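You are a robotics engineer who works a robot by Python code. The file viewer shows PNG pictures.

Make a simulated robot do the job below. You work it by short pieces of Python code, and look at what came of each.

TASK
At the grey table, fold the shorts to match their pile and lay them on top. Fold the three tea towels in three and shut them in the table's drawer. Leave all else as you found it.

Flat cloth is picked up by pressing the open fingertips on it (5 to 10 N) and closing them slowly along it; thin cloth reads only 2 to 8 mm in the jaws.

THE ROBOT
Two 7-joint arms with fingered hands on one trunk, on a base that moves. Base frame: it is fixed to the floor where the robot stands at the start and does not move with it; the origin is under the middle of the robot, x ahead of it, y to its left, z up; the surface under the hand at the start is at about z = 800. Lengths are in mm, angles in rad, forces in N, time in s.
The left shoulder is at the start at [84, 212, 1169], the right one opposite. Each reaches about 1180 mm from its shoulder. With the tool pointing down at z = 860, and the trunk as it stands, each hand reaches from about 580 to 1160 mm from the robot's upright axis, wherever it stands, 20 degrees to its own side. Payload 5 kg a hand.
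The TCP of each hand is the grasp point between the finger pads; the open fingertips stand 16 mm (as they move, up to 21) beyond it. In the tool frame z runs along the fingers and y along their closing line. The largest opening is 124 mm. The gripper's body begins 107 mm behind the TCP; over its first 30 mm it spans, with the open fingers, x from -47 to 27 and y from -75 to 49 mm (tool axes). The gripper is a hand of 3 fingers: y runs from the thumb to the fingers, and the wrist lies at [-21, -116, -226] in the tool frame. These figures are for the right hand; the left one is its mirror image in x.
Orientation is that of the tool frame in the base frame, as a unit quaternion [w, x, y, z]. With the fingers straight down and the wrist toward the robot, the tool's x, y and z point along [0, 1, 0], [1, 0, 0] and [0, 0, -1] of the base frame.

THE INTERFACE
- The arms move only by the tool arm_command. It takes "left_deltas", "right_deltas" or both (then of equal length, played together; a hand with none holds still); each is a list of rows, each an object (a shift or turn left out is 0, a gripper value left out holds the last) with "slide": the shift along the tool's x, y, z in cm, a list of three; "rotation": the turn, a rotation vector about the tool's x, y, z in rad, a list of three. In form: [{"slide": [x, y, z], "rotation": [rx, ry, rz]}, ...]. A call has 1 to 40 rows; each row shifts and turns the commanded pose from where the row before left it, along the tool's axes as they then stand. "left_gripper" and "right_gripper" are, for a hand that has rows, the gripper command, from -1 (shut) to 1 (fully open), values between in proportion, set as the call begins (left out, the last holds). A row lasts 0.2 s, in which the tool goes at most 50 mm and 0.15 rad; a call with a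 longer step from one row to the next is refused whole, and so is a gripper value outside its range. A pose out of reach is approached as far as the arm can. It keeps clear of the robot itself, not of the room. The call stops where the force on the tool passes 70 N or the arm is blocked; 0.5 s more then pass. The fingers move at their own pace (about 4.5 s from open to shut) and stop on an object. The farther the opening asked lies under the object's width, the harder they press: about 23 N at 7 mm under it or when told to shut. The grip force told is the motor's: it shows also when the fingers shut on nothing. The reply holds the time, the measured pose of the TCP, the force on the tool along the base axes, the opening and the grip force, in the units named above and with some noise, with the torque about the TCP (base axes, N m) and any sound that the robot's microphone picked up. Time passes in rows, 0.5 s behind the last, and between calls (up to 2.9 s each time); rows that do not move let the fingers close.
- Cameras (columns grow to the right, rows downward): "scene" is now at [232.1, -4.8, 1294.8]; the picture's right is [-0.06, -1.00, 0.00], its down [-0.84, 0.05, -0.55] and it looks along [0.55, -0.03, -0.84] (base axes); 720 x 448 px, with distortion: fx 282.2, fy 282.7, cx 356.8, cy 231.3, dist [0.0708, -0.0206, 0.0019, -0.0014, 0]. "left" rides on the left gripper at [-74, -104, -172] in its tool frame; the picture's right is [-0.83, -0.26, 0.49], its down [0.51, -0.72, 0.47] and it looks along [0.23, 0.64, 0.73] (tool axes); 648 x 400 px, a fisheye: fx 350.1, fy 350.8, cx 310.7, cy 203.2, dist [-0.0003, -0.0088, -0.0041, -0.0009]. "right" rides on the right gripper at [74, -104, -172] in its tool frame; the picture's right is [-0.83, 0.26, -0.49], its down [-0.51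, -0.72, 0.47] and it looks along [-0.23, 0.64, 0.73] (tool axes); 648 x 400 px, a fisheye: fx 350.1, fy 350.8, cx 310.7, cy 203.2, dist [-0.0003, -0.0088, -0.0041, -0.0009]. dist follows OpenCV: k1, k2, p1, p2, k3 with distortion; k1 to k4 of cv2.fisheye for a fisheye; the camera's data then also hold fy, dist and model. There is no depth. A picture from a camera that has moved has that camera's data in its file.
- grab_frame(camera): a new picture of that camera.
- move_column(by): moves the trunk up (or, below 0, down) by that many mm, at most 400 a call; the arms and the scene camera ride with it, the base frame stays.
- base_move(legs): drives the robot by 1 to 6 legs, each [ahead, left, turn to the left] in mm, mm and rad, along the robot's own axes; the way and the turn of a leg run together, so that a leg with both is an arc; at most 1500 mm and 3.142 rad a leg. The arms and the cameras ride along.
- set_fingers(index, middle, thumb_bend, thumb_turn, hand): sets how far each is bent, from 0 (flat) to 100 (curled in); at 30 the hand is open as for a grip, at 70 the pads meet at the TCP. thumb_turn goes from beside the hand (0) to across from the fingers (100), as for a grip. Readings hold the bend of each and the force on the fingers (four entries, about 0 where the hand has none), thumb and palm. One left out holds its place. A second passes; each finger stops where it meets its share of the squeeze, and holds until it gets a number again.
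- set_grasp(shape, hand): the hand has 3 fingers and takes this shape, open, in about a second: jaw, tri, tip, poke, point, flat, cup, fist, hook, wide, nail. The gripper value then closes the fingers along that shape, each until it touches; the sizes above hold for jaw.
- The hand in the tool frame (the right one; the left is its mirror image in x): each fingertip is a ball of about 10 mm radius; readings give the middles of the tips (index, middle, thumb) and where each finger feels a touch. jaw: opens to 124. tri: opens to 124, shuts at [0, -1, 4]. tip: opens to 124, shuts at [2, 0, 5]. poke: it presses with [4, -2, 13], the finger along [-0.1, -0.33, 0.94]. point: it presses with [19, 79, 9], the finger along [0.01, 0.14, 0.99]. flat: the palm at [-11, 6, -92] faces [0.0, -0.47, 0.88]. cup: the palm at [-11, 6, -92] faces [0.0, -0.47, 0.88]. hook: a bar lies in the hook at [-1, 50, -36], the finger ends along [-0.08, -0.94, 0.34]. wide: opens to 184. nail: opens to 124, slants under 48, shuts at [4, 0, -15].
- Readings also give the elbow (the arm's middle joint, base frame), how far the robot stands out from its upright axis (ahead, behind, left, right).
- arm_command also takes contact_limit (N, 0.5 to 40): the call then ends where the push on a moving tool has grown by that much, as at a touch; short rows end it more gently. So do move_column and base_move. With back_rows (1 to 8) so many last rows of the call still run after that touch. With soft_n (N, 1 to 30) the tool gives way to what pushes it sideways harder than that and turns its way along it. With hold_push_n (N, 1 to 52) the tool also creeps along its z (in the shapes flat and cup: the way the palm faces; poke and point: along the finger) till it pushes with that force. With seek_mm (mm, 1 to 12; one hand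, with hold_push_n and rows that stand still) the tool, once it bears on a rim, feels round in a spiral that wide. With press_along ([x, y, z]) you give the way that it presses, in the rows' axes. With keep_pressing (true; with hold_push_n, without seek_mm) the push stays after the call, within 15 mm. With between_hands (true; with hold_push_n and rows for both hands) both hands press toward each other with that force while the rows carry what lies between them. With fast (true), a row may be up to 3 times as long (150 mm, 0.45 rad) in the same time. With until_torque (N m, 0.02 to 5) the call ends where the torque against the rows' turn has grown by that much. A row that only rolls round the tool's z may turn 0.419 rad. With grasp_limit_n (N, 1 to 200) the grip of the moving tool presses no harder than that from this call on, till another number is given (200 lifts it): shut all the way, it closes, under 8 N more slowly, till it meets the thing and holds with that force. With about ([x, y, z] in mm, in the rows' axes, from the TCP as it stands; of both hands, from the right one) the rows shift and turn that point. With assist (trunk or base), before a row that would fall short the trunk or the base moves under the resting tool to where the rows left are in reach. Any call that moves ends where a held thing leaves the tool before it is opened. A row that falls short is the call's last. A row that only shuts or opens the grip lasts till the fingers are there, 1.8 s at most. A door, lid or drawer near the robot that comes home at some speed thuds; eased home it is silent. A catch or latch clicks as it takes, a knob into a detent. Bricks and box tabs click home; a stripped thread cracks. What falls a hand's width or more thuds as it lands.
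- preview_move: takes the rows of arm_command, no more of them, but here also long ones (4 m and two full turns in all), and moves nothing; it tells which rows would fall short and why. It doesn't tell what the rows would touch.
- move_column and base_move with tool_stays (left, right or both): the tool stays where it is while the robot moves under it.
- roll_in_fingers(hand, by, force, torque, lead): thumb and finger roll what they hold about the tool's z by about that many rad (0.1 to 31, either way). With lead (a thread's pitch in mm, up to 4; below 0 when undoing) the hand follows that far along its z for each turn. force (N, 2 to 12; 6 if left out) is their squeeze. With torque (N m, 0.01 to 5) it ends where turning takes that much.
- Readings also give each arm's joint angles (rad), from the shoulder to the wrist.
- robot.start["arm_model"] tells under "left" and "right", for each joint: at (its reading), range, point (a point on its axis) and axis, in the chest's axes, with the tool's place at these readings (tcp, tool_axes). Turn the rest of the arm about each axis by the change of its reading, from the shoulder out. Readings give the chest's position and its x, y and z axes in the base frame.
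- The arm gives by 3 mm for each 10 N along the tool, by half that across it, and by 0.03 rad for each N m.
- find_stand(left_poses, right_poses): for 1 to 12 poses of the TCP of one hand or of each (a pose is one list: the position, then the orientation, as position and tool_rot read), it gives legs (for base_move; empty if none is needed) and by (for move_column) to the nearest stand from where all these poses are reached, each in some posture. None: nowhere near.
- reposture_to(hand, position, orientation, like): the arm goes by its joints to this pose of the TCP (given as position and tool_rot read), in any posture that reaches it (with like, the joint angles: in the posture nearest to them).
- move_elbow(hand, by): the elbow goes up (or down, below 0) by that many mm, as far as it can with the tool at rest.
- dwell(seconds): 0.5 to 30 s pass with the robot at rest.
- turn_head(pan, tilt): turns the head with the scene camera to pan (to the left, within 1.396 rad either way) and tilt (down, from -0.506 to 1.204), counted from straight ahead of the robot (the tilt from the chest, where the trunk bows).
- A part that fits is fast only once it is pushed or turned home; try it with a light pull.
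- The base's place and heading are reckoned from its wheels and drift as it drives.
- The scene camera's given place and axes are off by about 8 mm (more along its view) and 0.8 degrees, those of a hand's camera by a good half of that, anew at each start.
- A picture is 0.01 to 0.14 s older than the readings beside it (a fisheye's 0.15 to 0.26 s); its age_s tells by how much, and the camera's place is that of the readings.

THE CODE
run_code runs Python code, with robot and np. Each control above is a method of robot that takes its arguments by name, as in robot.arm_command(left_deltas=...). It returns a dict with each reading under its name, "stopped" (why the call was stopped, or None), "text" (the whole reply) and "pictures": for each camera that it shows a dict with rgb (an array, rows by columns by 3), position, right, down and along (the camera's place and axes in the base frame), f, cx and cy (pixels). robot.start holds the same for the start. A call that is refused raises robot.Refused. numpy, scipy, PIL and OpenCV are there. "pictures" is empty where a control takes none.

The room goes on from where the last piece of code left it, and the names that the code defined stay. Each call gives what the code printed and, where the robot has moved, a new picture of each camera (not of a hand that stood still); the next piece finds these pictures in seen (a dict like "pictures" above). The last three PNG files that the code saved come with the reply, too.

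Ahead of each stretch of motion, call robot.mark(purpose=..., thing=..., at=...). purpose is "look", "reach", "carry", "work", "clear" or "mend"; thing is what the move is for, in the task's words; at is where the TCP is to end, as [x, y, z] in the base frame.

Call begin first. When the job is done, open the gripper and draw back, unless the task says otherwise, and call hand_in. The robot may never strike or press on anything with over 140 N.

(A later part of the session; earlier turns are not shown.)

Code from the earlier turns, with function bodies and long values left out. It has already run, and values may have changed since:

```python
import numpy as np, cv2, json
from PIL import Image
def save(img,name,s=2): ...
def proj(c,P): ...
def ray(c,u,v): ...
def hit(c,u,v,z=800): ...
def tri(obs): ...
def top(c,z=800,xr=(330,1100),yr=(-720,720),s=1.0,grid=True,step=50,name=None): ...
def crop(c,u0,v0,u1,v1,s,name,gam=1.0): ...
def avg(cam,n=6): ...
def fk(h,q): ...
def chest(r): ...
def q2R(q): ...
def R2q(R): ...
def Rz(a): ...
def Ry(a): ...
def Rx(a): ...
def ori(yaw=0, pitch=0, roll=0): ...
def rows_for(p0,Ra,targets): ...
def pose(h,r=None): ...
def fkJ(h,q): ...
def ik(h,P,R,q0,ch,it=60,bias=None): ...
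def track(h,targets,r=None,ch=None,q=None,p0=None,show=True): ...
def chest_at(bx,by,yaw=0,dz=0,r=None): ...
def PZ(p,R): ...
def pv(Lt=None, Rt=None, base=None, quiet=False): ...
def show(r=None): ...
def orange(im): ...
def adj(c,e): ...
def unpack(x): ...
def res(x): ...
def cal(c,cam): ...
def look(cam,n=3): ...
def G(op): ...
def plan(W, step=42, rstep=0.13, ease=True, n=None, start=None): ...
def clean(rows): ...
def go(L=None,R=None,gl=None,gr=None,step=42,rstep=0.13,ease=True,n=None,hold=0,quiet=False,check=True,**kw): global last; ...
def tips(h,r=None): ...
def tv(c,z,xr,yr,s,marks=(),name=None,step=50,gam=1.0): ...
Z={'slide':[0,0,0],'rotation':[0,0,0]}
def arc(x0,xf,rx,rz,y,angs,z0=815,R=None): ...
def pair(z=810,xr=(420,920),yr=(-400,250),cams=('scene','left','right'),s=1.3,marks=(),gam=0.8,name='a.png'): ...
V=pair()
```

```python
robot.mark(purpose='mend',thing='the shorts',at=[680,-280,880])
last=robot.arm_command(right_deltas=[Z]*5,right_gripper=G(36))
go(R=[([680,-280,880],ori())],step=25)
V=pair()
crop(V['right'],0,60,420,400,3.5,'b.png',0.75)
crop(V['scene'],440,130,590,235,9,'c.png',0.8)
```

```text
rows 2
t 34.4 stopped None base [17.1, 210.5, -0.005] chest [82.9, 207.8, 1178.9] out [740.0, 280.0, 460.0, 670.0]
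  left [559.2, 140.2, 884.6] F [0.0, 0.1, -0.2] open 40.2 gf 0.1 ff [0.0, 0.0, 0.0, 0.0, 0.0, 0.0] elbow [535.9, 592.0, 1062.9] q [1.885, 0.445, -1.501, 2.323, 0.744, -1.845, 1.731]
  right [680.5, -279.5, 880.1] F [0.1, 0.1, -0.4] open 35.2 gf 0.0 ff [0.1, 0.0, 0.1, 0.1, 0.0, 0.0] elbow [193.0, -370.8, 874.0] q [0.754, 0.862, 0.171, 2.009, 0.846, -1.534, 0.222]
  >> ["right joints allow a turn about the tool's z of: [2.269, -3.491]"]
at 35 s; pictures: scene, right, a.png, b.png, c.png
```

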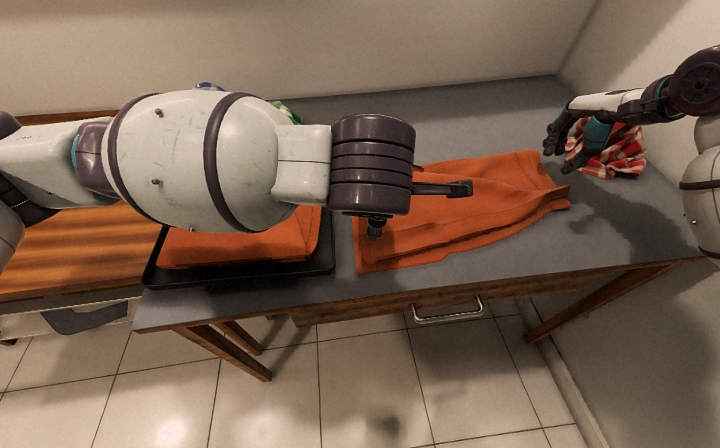

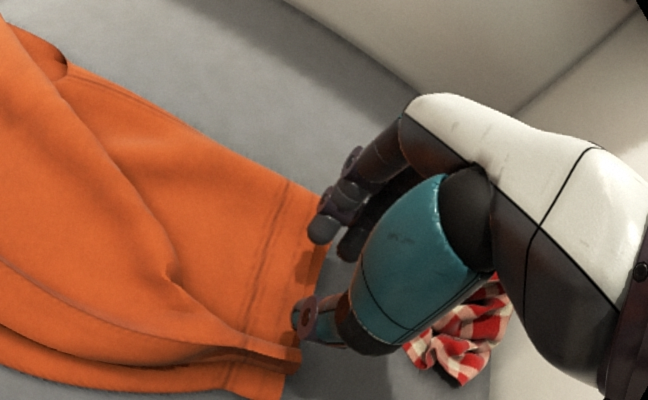

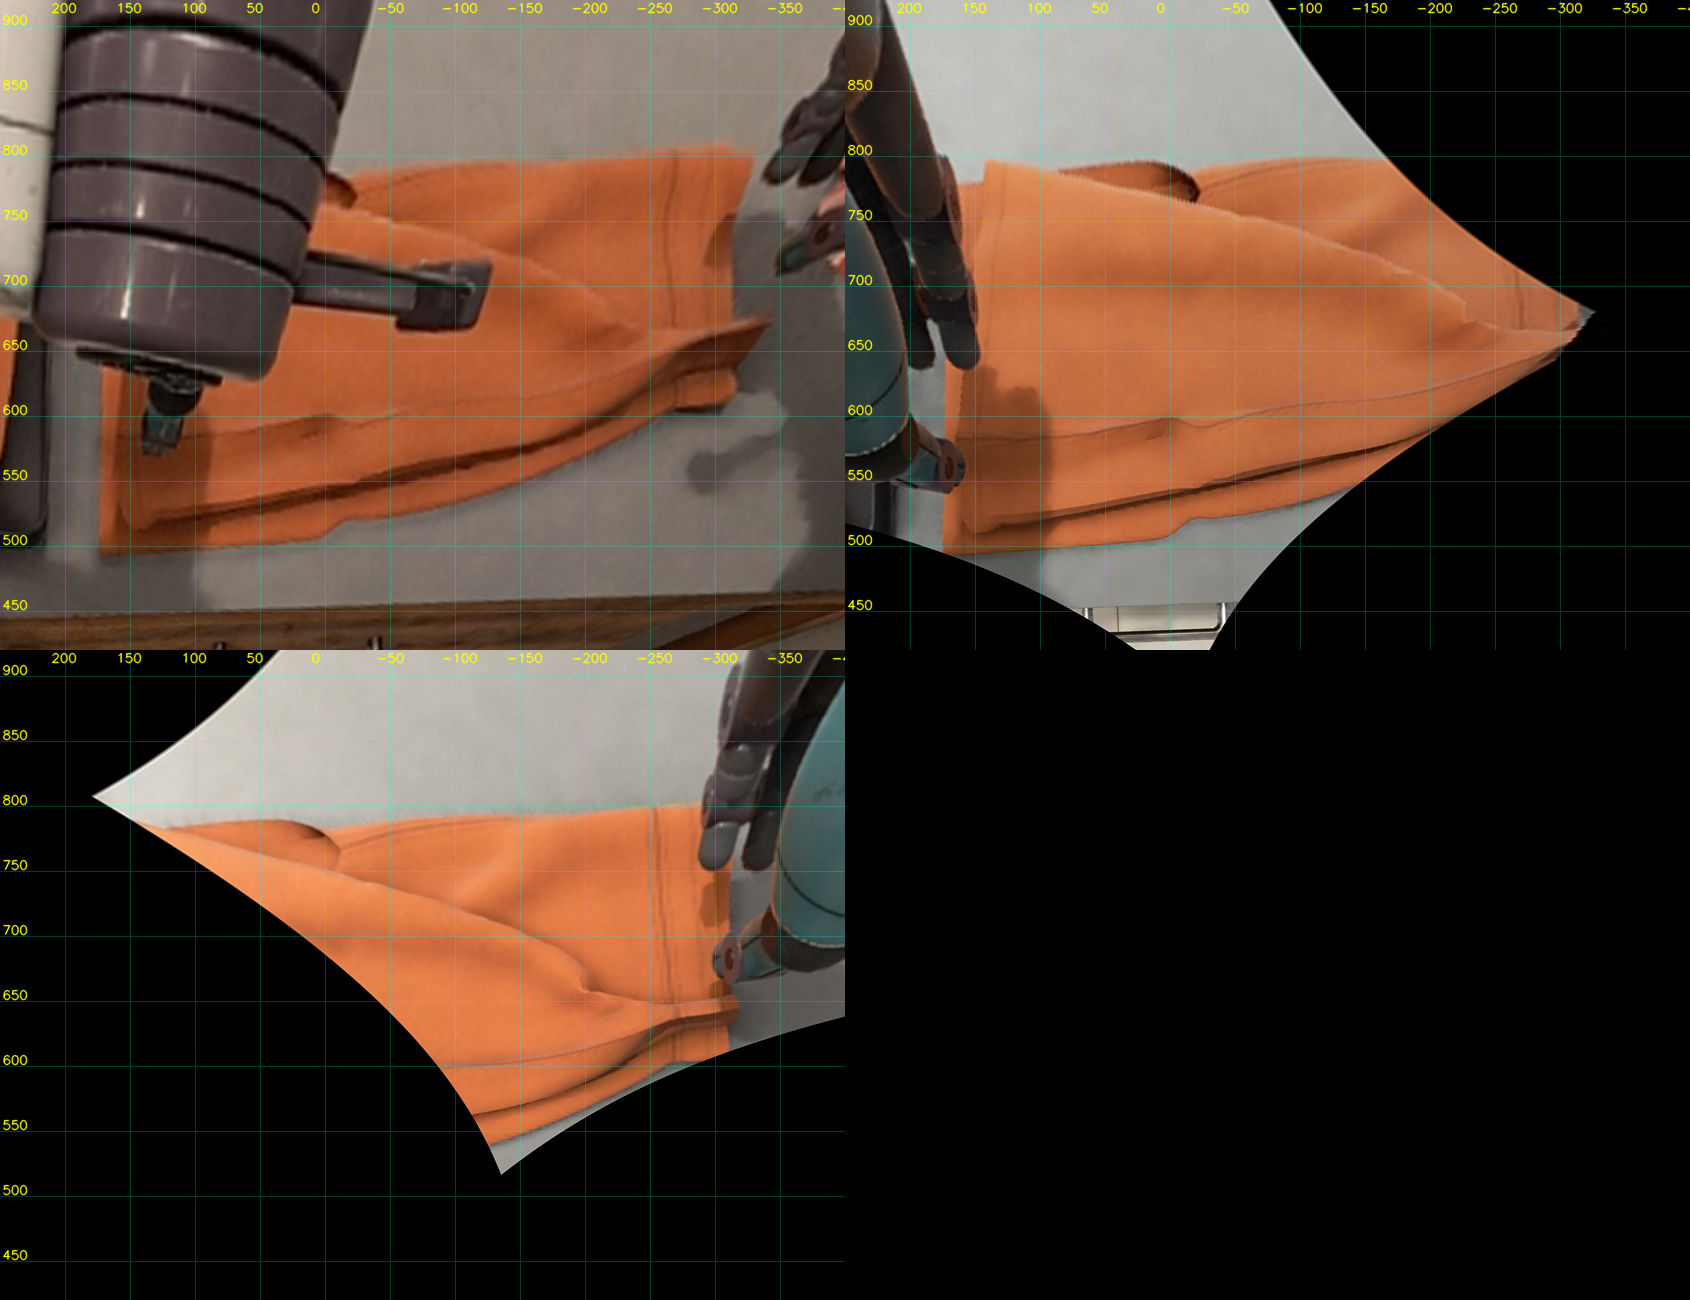

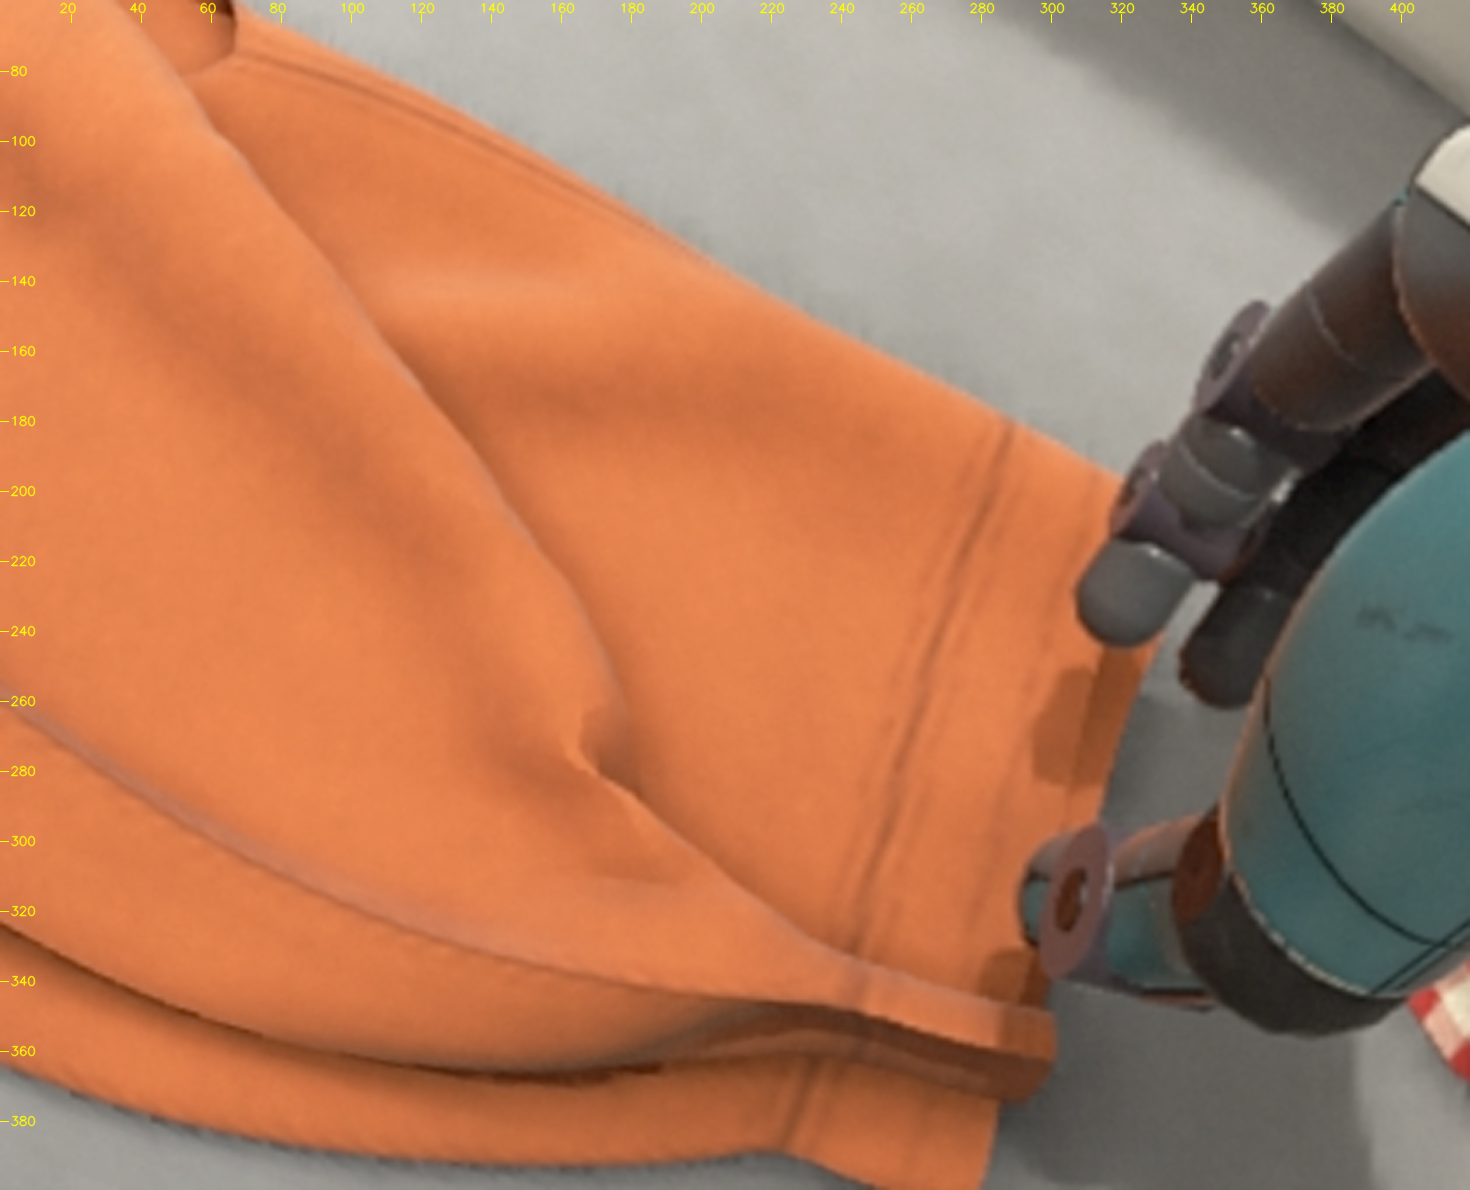

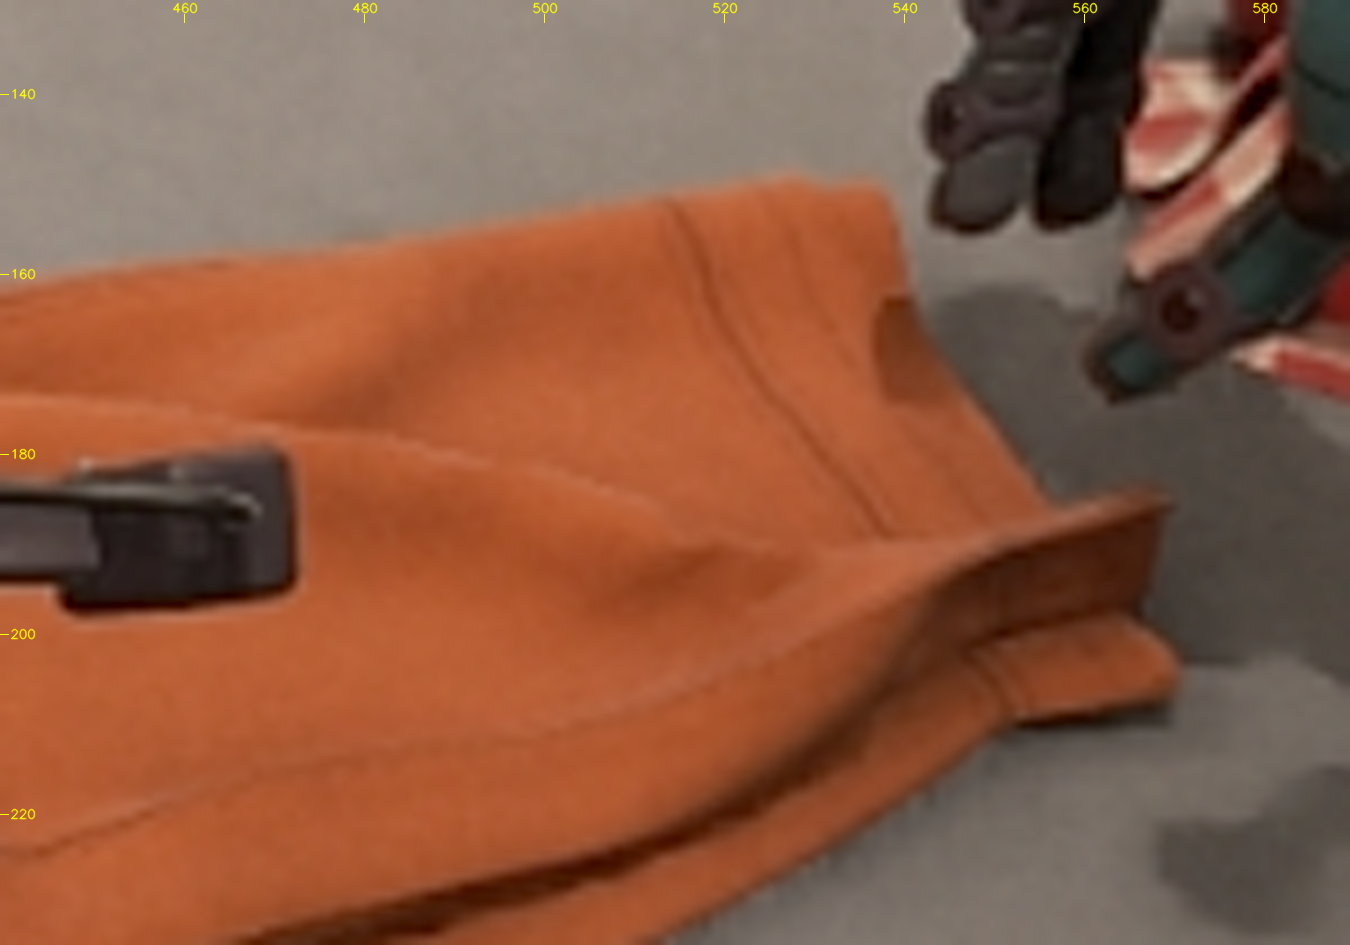

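```python
print(tri([(V['scene'],569.3,185),(V['right'],300,350)]))
print(tri([(V['scene'],551,189),(V['right'],243,342)]))
print(tri([(V['scene'],566.5,198),(V['right'],291,374)]))
crop(V['left'],250,180,520,400,5,'b.png',0.6)
a=tv(V['left'],812,(480,660),(20,220),4,gam=0.6); b=tv(V['scene'],812,(480,660),(20,220),4,gam=0.6)
Image.fromarray(np.hstack([a,b])).save('a.png')
```

```text
(array([ 639.9, -298. ,  849.6]), [1.9, 1.9])
(array([ 632. , -258.9,  848.2]), [1.3, 1.3])
(array([ 632.4, -311.4,  814.1]), [0.1, 0.1])
at 35 s; pictures: b.png, a.png
```

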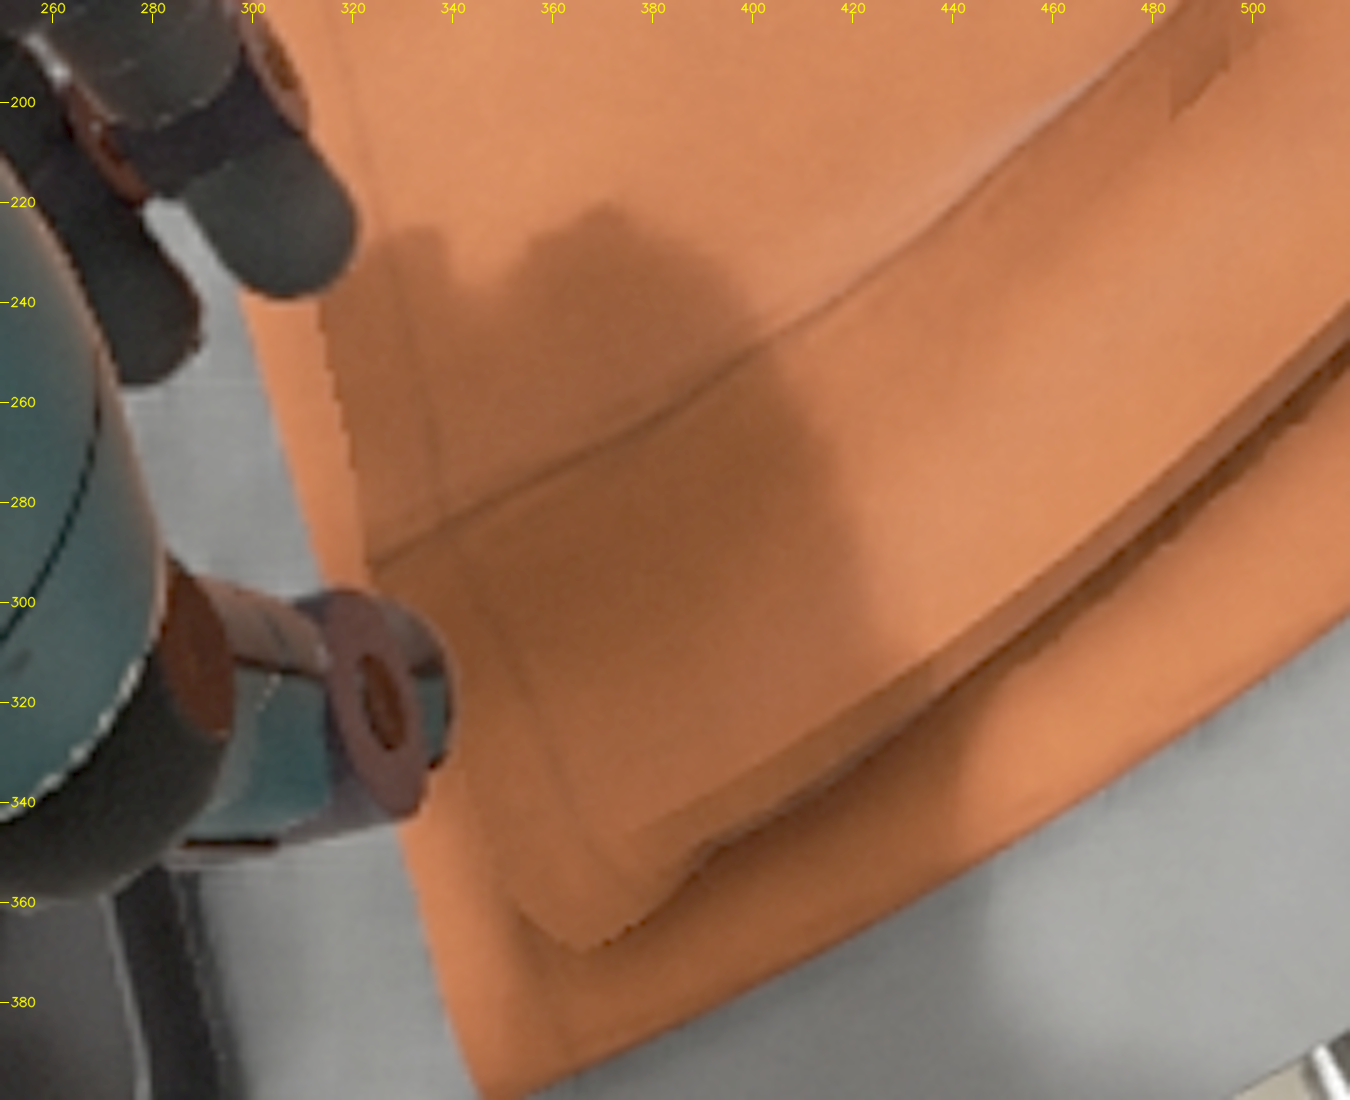

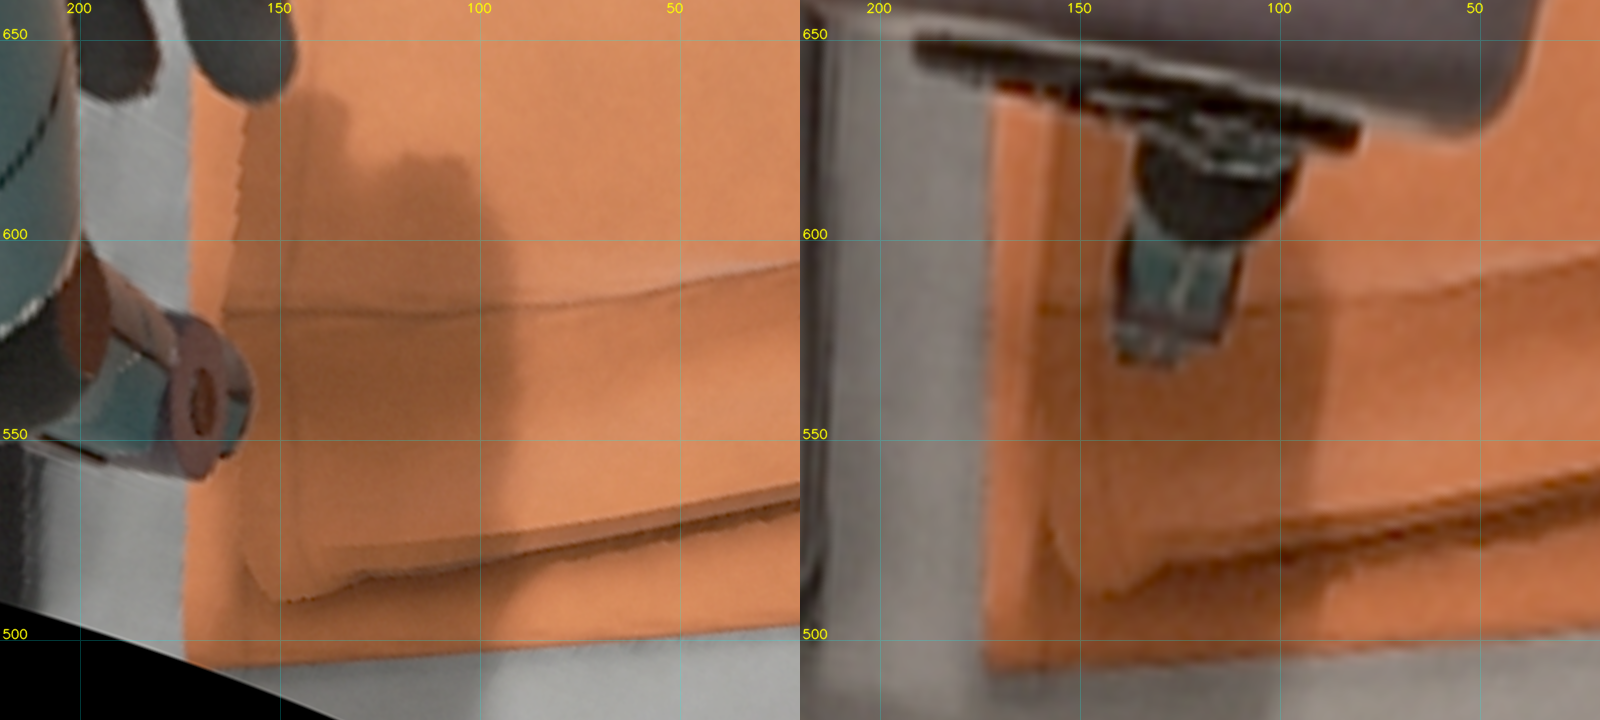

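```python
robot.mark(purpose='mend',thing='the shorts',at=[581,140,816])
go(L=[([578,140,865],ori()),([581,140,835],ori())],R=[([640,-281,876],ori()),([636,-281,843],ori())],gl=G(28),step=20)
go(L=[([581,140,821],ori())],R=[([636,-281,843],ori())],gr=-1,n=4,ease=False,hold=2)
last=robot.arm_command(left_deltas=[Z]*4,hold_push_n=5); show()
```

```text
rows 6
t 36.8 stopped None base [17.1, 210.5, -0.005] chest [82.9, 207.9, 1179.5] out [700.0, 280.0, 460.0, 660.0]
  left [580.8, 139.7, 835.0] F [0.1, -0.1, 0.1] open 28.2 gf 0.0 ff [0.0, 0.0, 0.0, 0.0, 0.1, 0.1] elbow [526.0, 599.0, 1040.0] q [1.833, 0.461, -1.564, 2.257, 0.648, -1.758, 1.702]
  right [635.9, -281.7, 843.3] F [0.0, 0.4, -0.3] open 35.2 gf 0.1 ff [0.1, 0.0, 0.0, 0.0, 0.1, 0.0] elbow [137.9, -365.2, 856.1] q [0.572, 0.834, 0.281, 2.084, 0.84, -1.492, 0.204]
  >> ["left joints allow a turn about the tool's z of: [4.712, -1.222]", "right joints allow a turn about the tool's z of: [1.047, -3.491]"]
rows 6
t 38.5 stopped None base [17.1, 210.5, -0.005] chest [82.9, 207.9, 1179.5] out [680.0, 280.0, 460.0, 660.0]
  left [580.9, 140.4, 821.5] F [0.2, -0.1, 0.2] open 28.2 gf 0.0 ff [0.0, 0.1, 0.1, 0.0, 0.1, 0.0] elbow [523.0, 601.1, 1031.9] q [1.813, 0.464, -1.578, 2.248, 0.62, -1.744, 1.7]
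  right [636.1, -280.8, 842.4] F [0.0, 0.1, -0.2] open 0.0 gf 16.4 ff [0.0, 0.0, 0.0, 0.1, 0.0, 0.0] elbow [138.0, -365.0, 855.1] q [0.572, 0.834, 0.279, 2.086, 0.836, -1.491, 0.204]
  >> ["left joints allow a turn about the tool's z of: [4.712, -1.222]", "right joints allow a turn about the tool's z of: [1.047, -3.491]"]
t 39.6 stopped None base [17.1, 210.5, -0.005] chest [82.6, 207.9, 1179.6] out [680.0, 280.0, 460.0, 660.0]
  left [581.7, 140.2, 817.4] F [-0.2, -0.2, 4.5] open 28.2 gf 0.0 ff [0.1, 0.0, 0.1, 0.0, 0.0, 0.1] elbow [522.0, 601.1, 1029.1] q [1.808, 0.464, -1.581, 2.244, 0.611, -1.74, 1.7]
  right [635.7, -280.8, 842.7] F [0.0, 0.1, -0.3] open 0.0 gf 23.5 ff [0.0, 0.0, 0.1, 0.0, 0.0, 0.1] elbow [138.0, -365.0, 855.1] q [0.572, 0.834, 0.279, 2.086, 0.836, -1.491, 0.204]
  >> ["left joints allow a turn about the tool's z of: [4.712, -1.222]"]
at 40 s; pictures: scene, right, left
```

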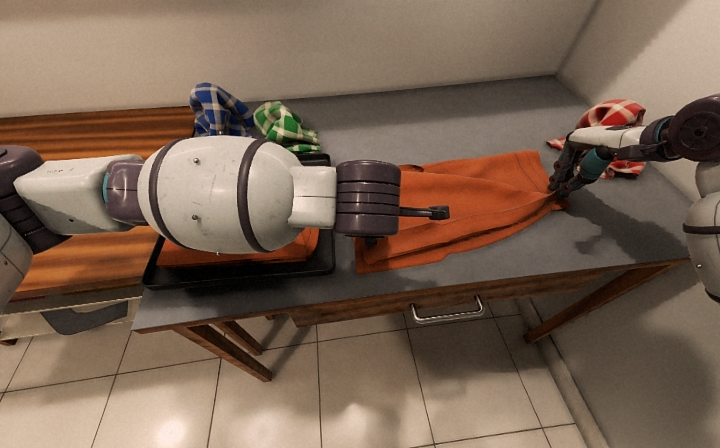

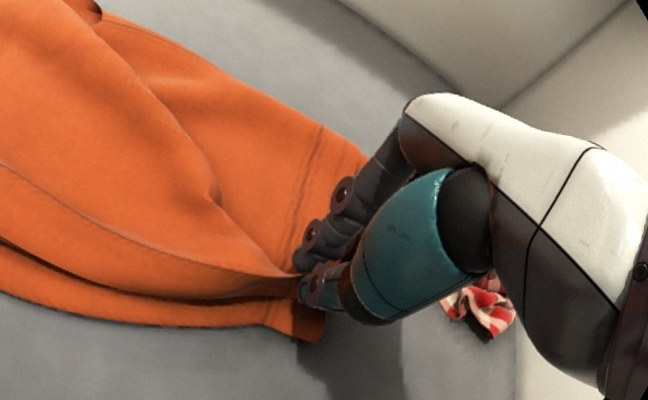

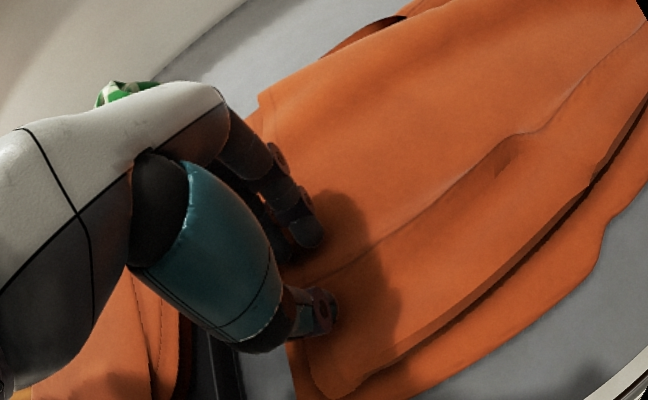

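```python
last=robot.arm_command(left_deltas=[Z]*8,left_gripper=-1,hold_push_n=5); show()
robot.mark(purpose='mend',thing='the shorts',at=[600,140,900])
go(L=[([583,140,850],ori()),([600,138,900],ori())],R=[([638,-281,850],ori()),([655,-283,880],ori())],step=25)
```

```text
t 43.0 stopped None base [17.1, 210.5, -0.005] chest [82.5, 208.0, 1179.6] out [680.0, 280.0, 460.0, 660.0]
  left [582.1, 139.9, 817.4] F [-0.4, 0.3, 4.9] open 0.0 gf 23.6 ff [0.0, 0.0, 0.0, 0.1, 0.0, 0.0] elbow [521.8, 599.8, 1029.1] q [1.806, 0.464, -1.581, 2.243, 0.609, -1.74, 1.7]
  right [635.2, -280.7, 842.7] F [0.1, 0.0, -0.3] open 0.0 gf 23.2 ff [0.1, 0.0, 0.0, 0.0, 0.0, 0.1] elbow [137.0, -364.9, 854.9] q [0.572, 0.834, 0.279, 2.086, 0.836, -1.492, 0.204]
  >> ["left joints allow a turn about the tool's z of: [4.712, -1.222]"]
rows 5
t 45.1 stopped None base [17.1, 210.5, -0.005] chest [82.8, 207.9, 1179.4] out [700.0, 280.0, 460.0, 670.0]
  left [599.6, 138.9, 898.3] F [0.0, -0.2, -0.5] open 0.0 gf 23.1 ff [0.1, 0.1, 0.0, 0.0, 0.0, 0.0] elbow [535.0, 596.9, 1070.9] q [1.897, 0.456, -1.461, 2.243, 0.763, -1.798, 1.649]
  right [655.3, -282.7, 879.9] F [-0.1, 0.4, -0.5] open 0.0 gf 22.8 ff [0.0, 0.0, 0.0, 0.0, 0.1, 0.0] elbow [168.0, -375.9, 874.0] q [0.674, 0.873, 0.236, 2.063, 0.86, -1.534, 0.225]
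  >> ["left joints allow a turn about the tool's z of: [4.538, -1.222]", "right joints allow a turn about the tool's z of: [2.269, -3.491]"]
at 45 s; pictures: scene, right, left
```

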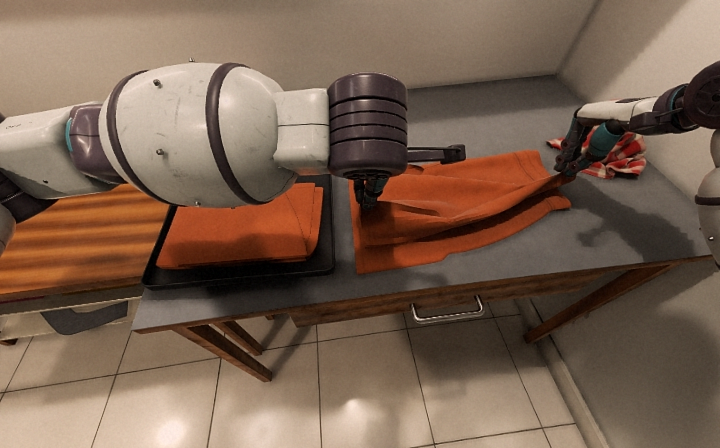

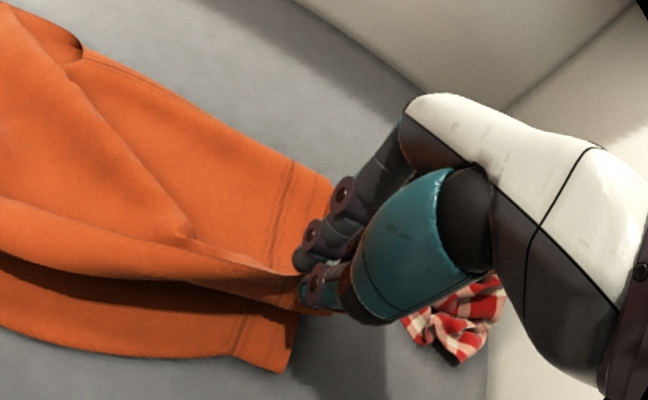

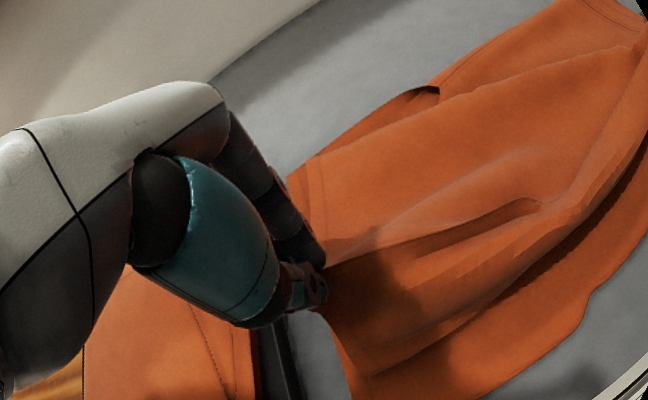

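```python
robot.mark(purpose='mend',thing='the shorts',at=[790,146,1085])
go(L=[([680,143,1020],ori()),([790,146,1085],ori())],R=[([725,-287,940],ori()),([798,-290,975],ori())],step=32)
V=pair()
```

```text
rows 11
t 49.9 stopped None base [17.1, 210.5, -0.005] chest [83.0, 208.0, 1179.6] out [840.0, 280.0, 450.0, 650.0]
  left [789.6, 146.5, 1085.1] F [-0.2, -0.7, -0.9] open 0.0 gf 22.5 ff [0.0, 0.1, 0.0, 0.0, 0.1, 0.0] elbow [554.1, 575.8, 1181.0] q [2.131, 0.407, -1.272, 1.761, 1.0, -1.681, 1.239]
  right [798.1, -290.6, 974.4] F [0.1, 0.9, -0.6] open 0.0 gf 22.8 ff [0.0, 0.0, 0.1, 0.0, 0.1, 0.0] elbow [327.0, -357.3, 937.0] q [1.227, 0.834, -0.094, 1.707, 0.836, -1.613, 0.162]
  >> ["left joints allow a turn about the tool's z of: [3.665, -2.269]", "right joints allow a turn about the tool's z of: [2.793, -2.967]"]
at 54 s; pictures: scene, right, left, a.png
```

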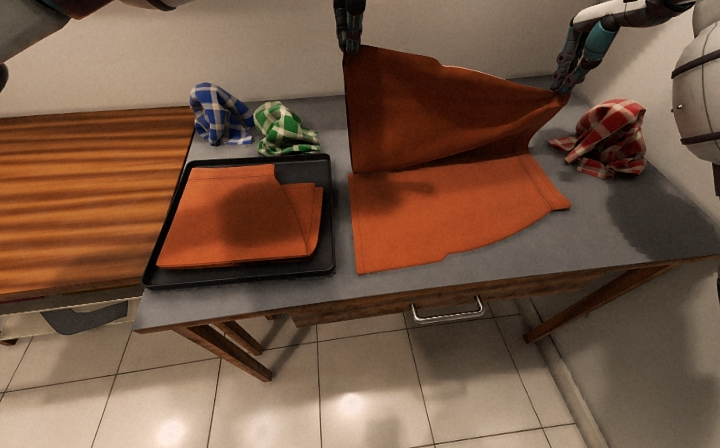

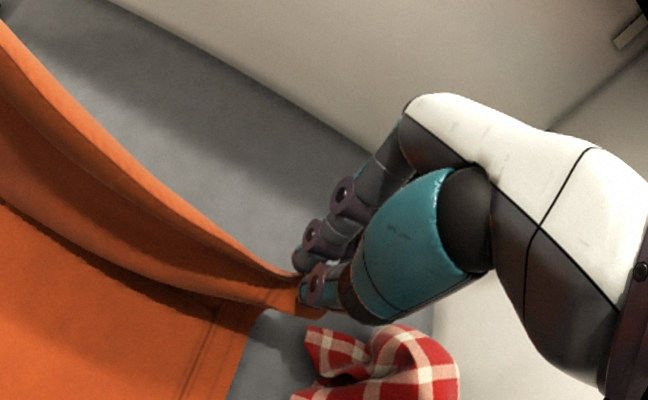

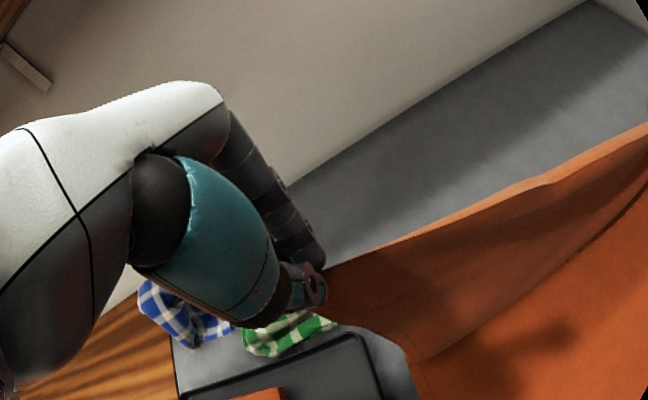

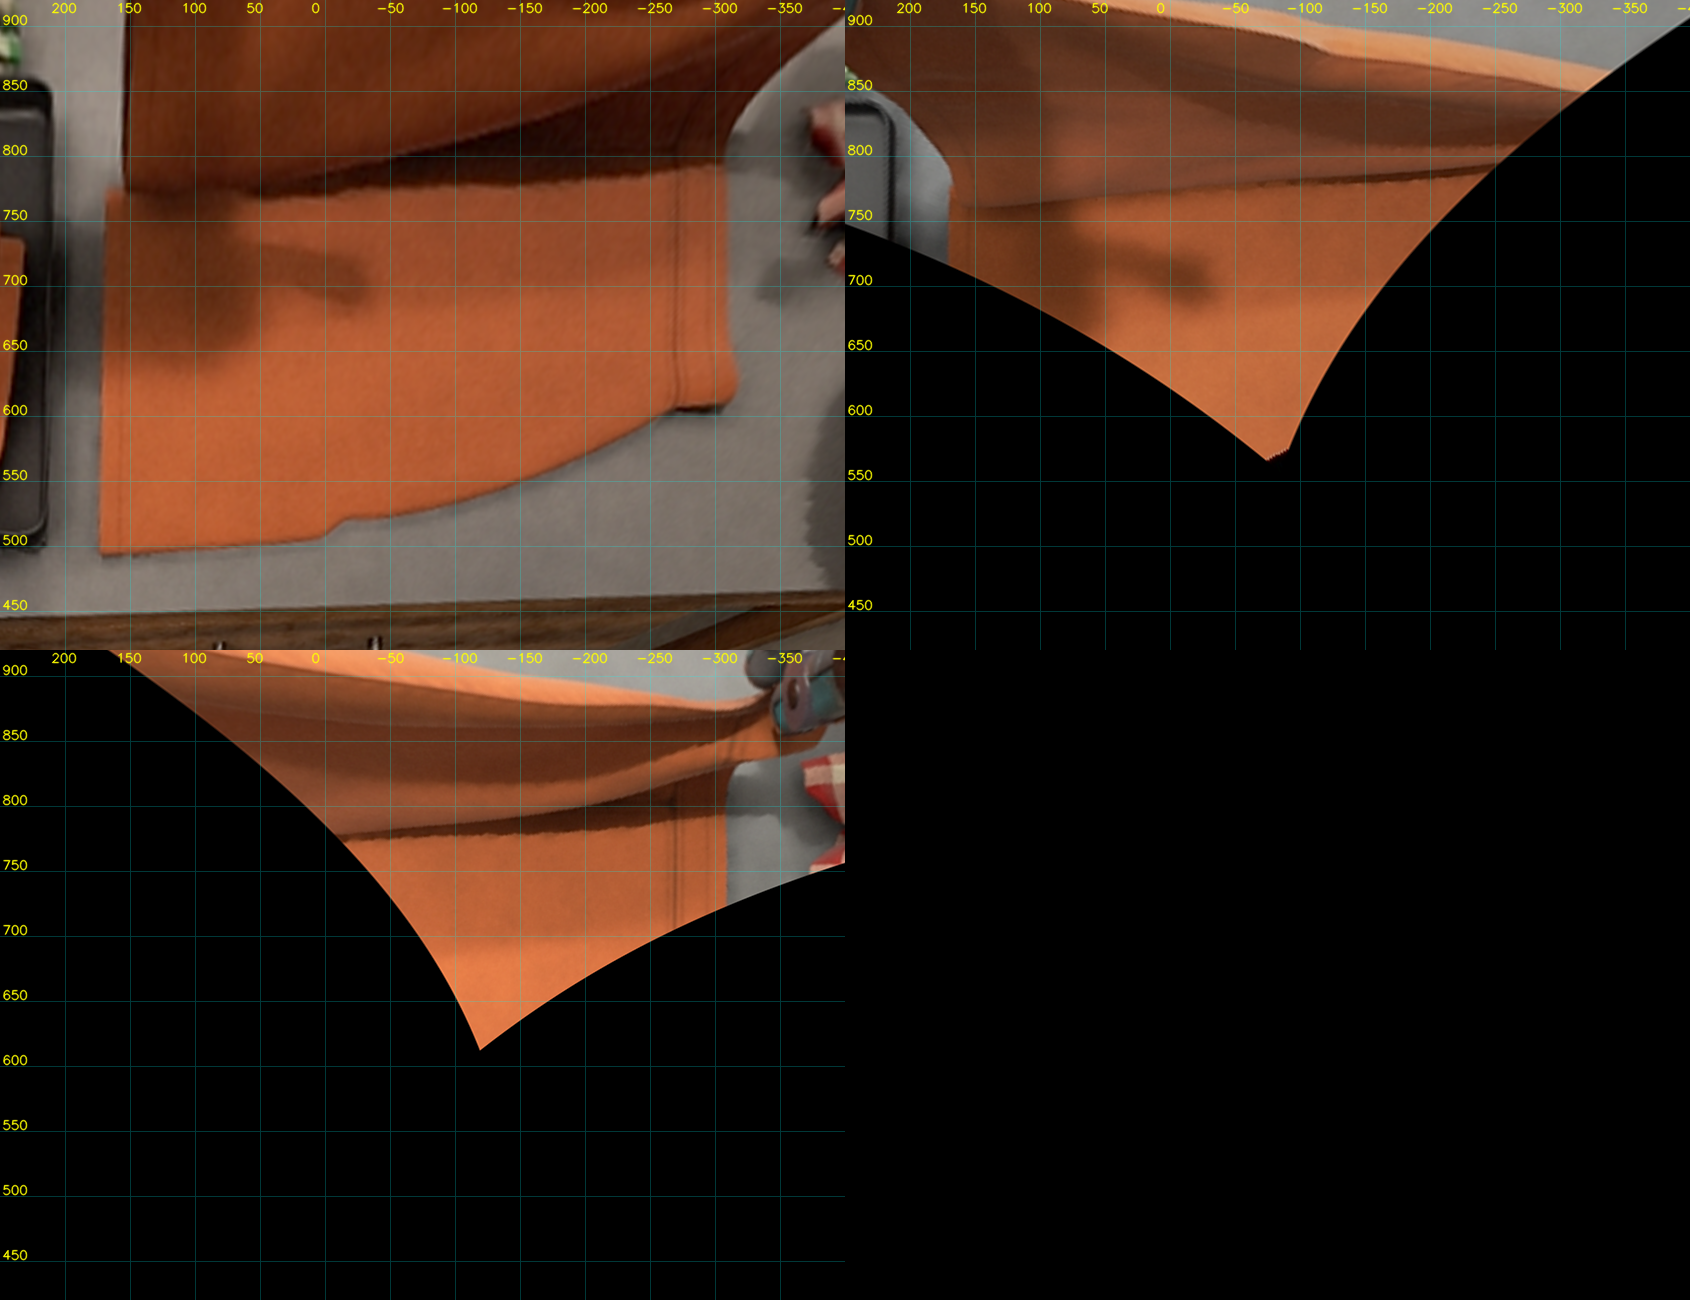

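```python
robot.mark(purpose='work',thing='the shorts',at=[512,147,842])
def arc2(xf,z0,r,y,angs,pit):
    return [([xf-r*np.cos(np.radians(a)),y,z0+r*np.sin(np.radians(a))],ori(0,p)) for a,p in zip(angs,pit)]
pit=[3,12,22,28]
Lw=arc2(806,812,293,147,[78,55,30,6],pit); Rw=arc2(806,812,180,-292,[78,55,30,9],pit)
print([w[0] for w in Lw],[w[0] for w in Rw])
go(L=Lw,R=Rw,step=32)
V=pair()
```

```text
[[np.float64(745.0818745903965), 147, np.float64(1098.597247015005)], [np.float64(637.9421041491435), 147, np.float64(1052.0115489766745)], [np.float64(552.2545566911595), 147, np.float64(958.5)], [np.float64(514.6050846570959), 147, np.float64(842.6268397374224)]] [[np.float64(768.5758956528033), -292, np.float64(988.066568132085)], [np.float64(702.7562414568117), -292, np.float64(959.4473679720186)], [np.float64(650.115427318801), -292, np.float64(902.0)], [np.float64(628.2160986928752), -292, np.float64(840.1582037072416)]]
rows 15
t 58.9 stopped None base [17.1, 210.5, -0.005] chest [83.0, 207.9, 1179.3] out [650.0, 280.0, 340.0, 590.0]
  left [515.1, 148.7, 841.5] F [0.6, -0.7, -0.4] open 0.0 gf 22.8 ff [0.0, 0.0, 0.1, 0.0, 0.0, 0.0] elbow [578.0, 450.1, 1195.0] q [2.227, 0.127, -2.213, 2.471, 0.387, -2.014, 2.421]
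  right [627.9, -291.1, 841.5] F [-0.2, 0.7, 0.2] open 0.0 gf 22.8 ff [0.0, 0.0, 0.1, 0.1, 0.0, 0.0] elbow [36.1, -267.0, 771.8] q [0.323, 0.543, 0.534, 2.206, 0.766, -1.012, -0.049]
  >> ["left joints allow a turn about the tool's z of: [0.175, -0.349]", "right joints allow a turn about the tool's z of: [2.269, -3.665]"]
at 63 s; pictures: scene, right, left, a.png
```

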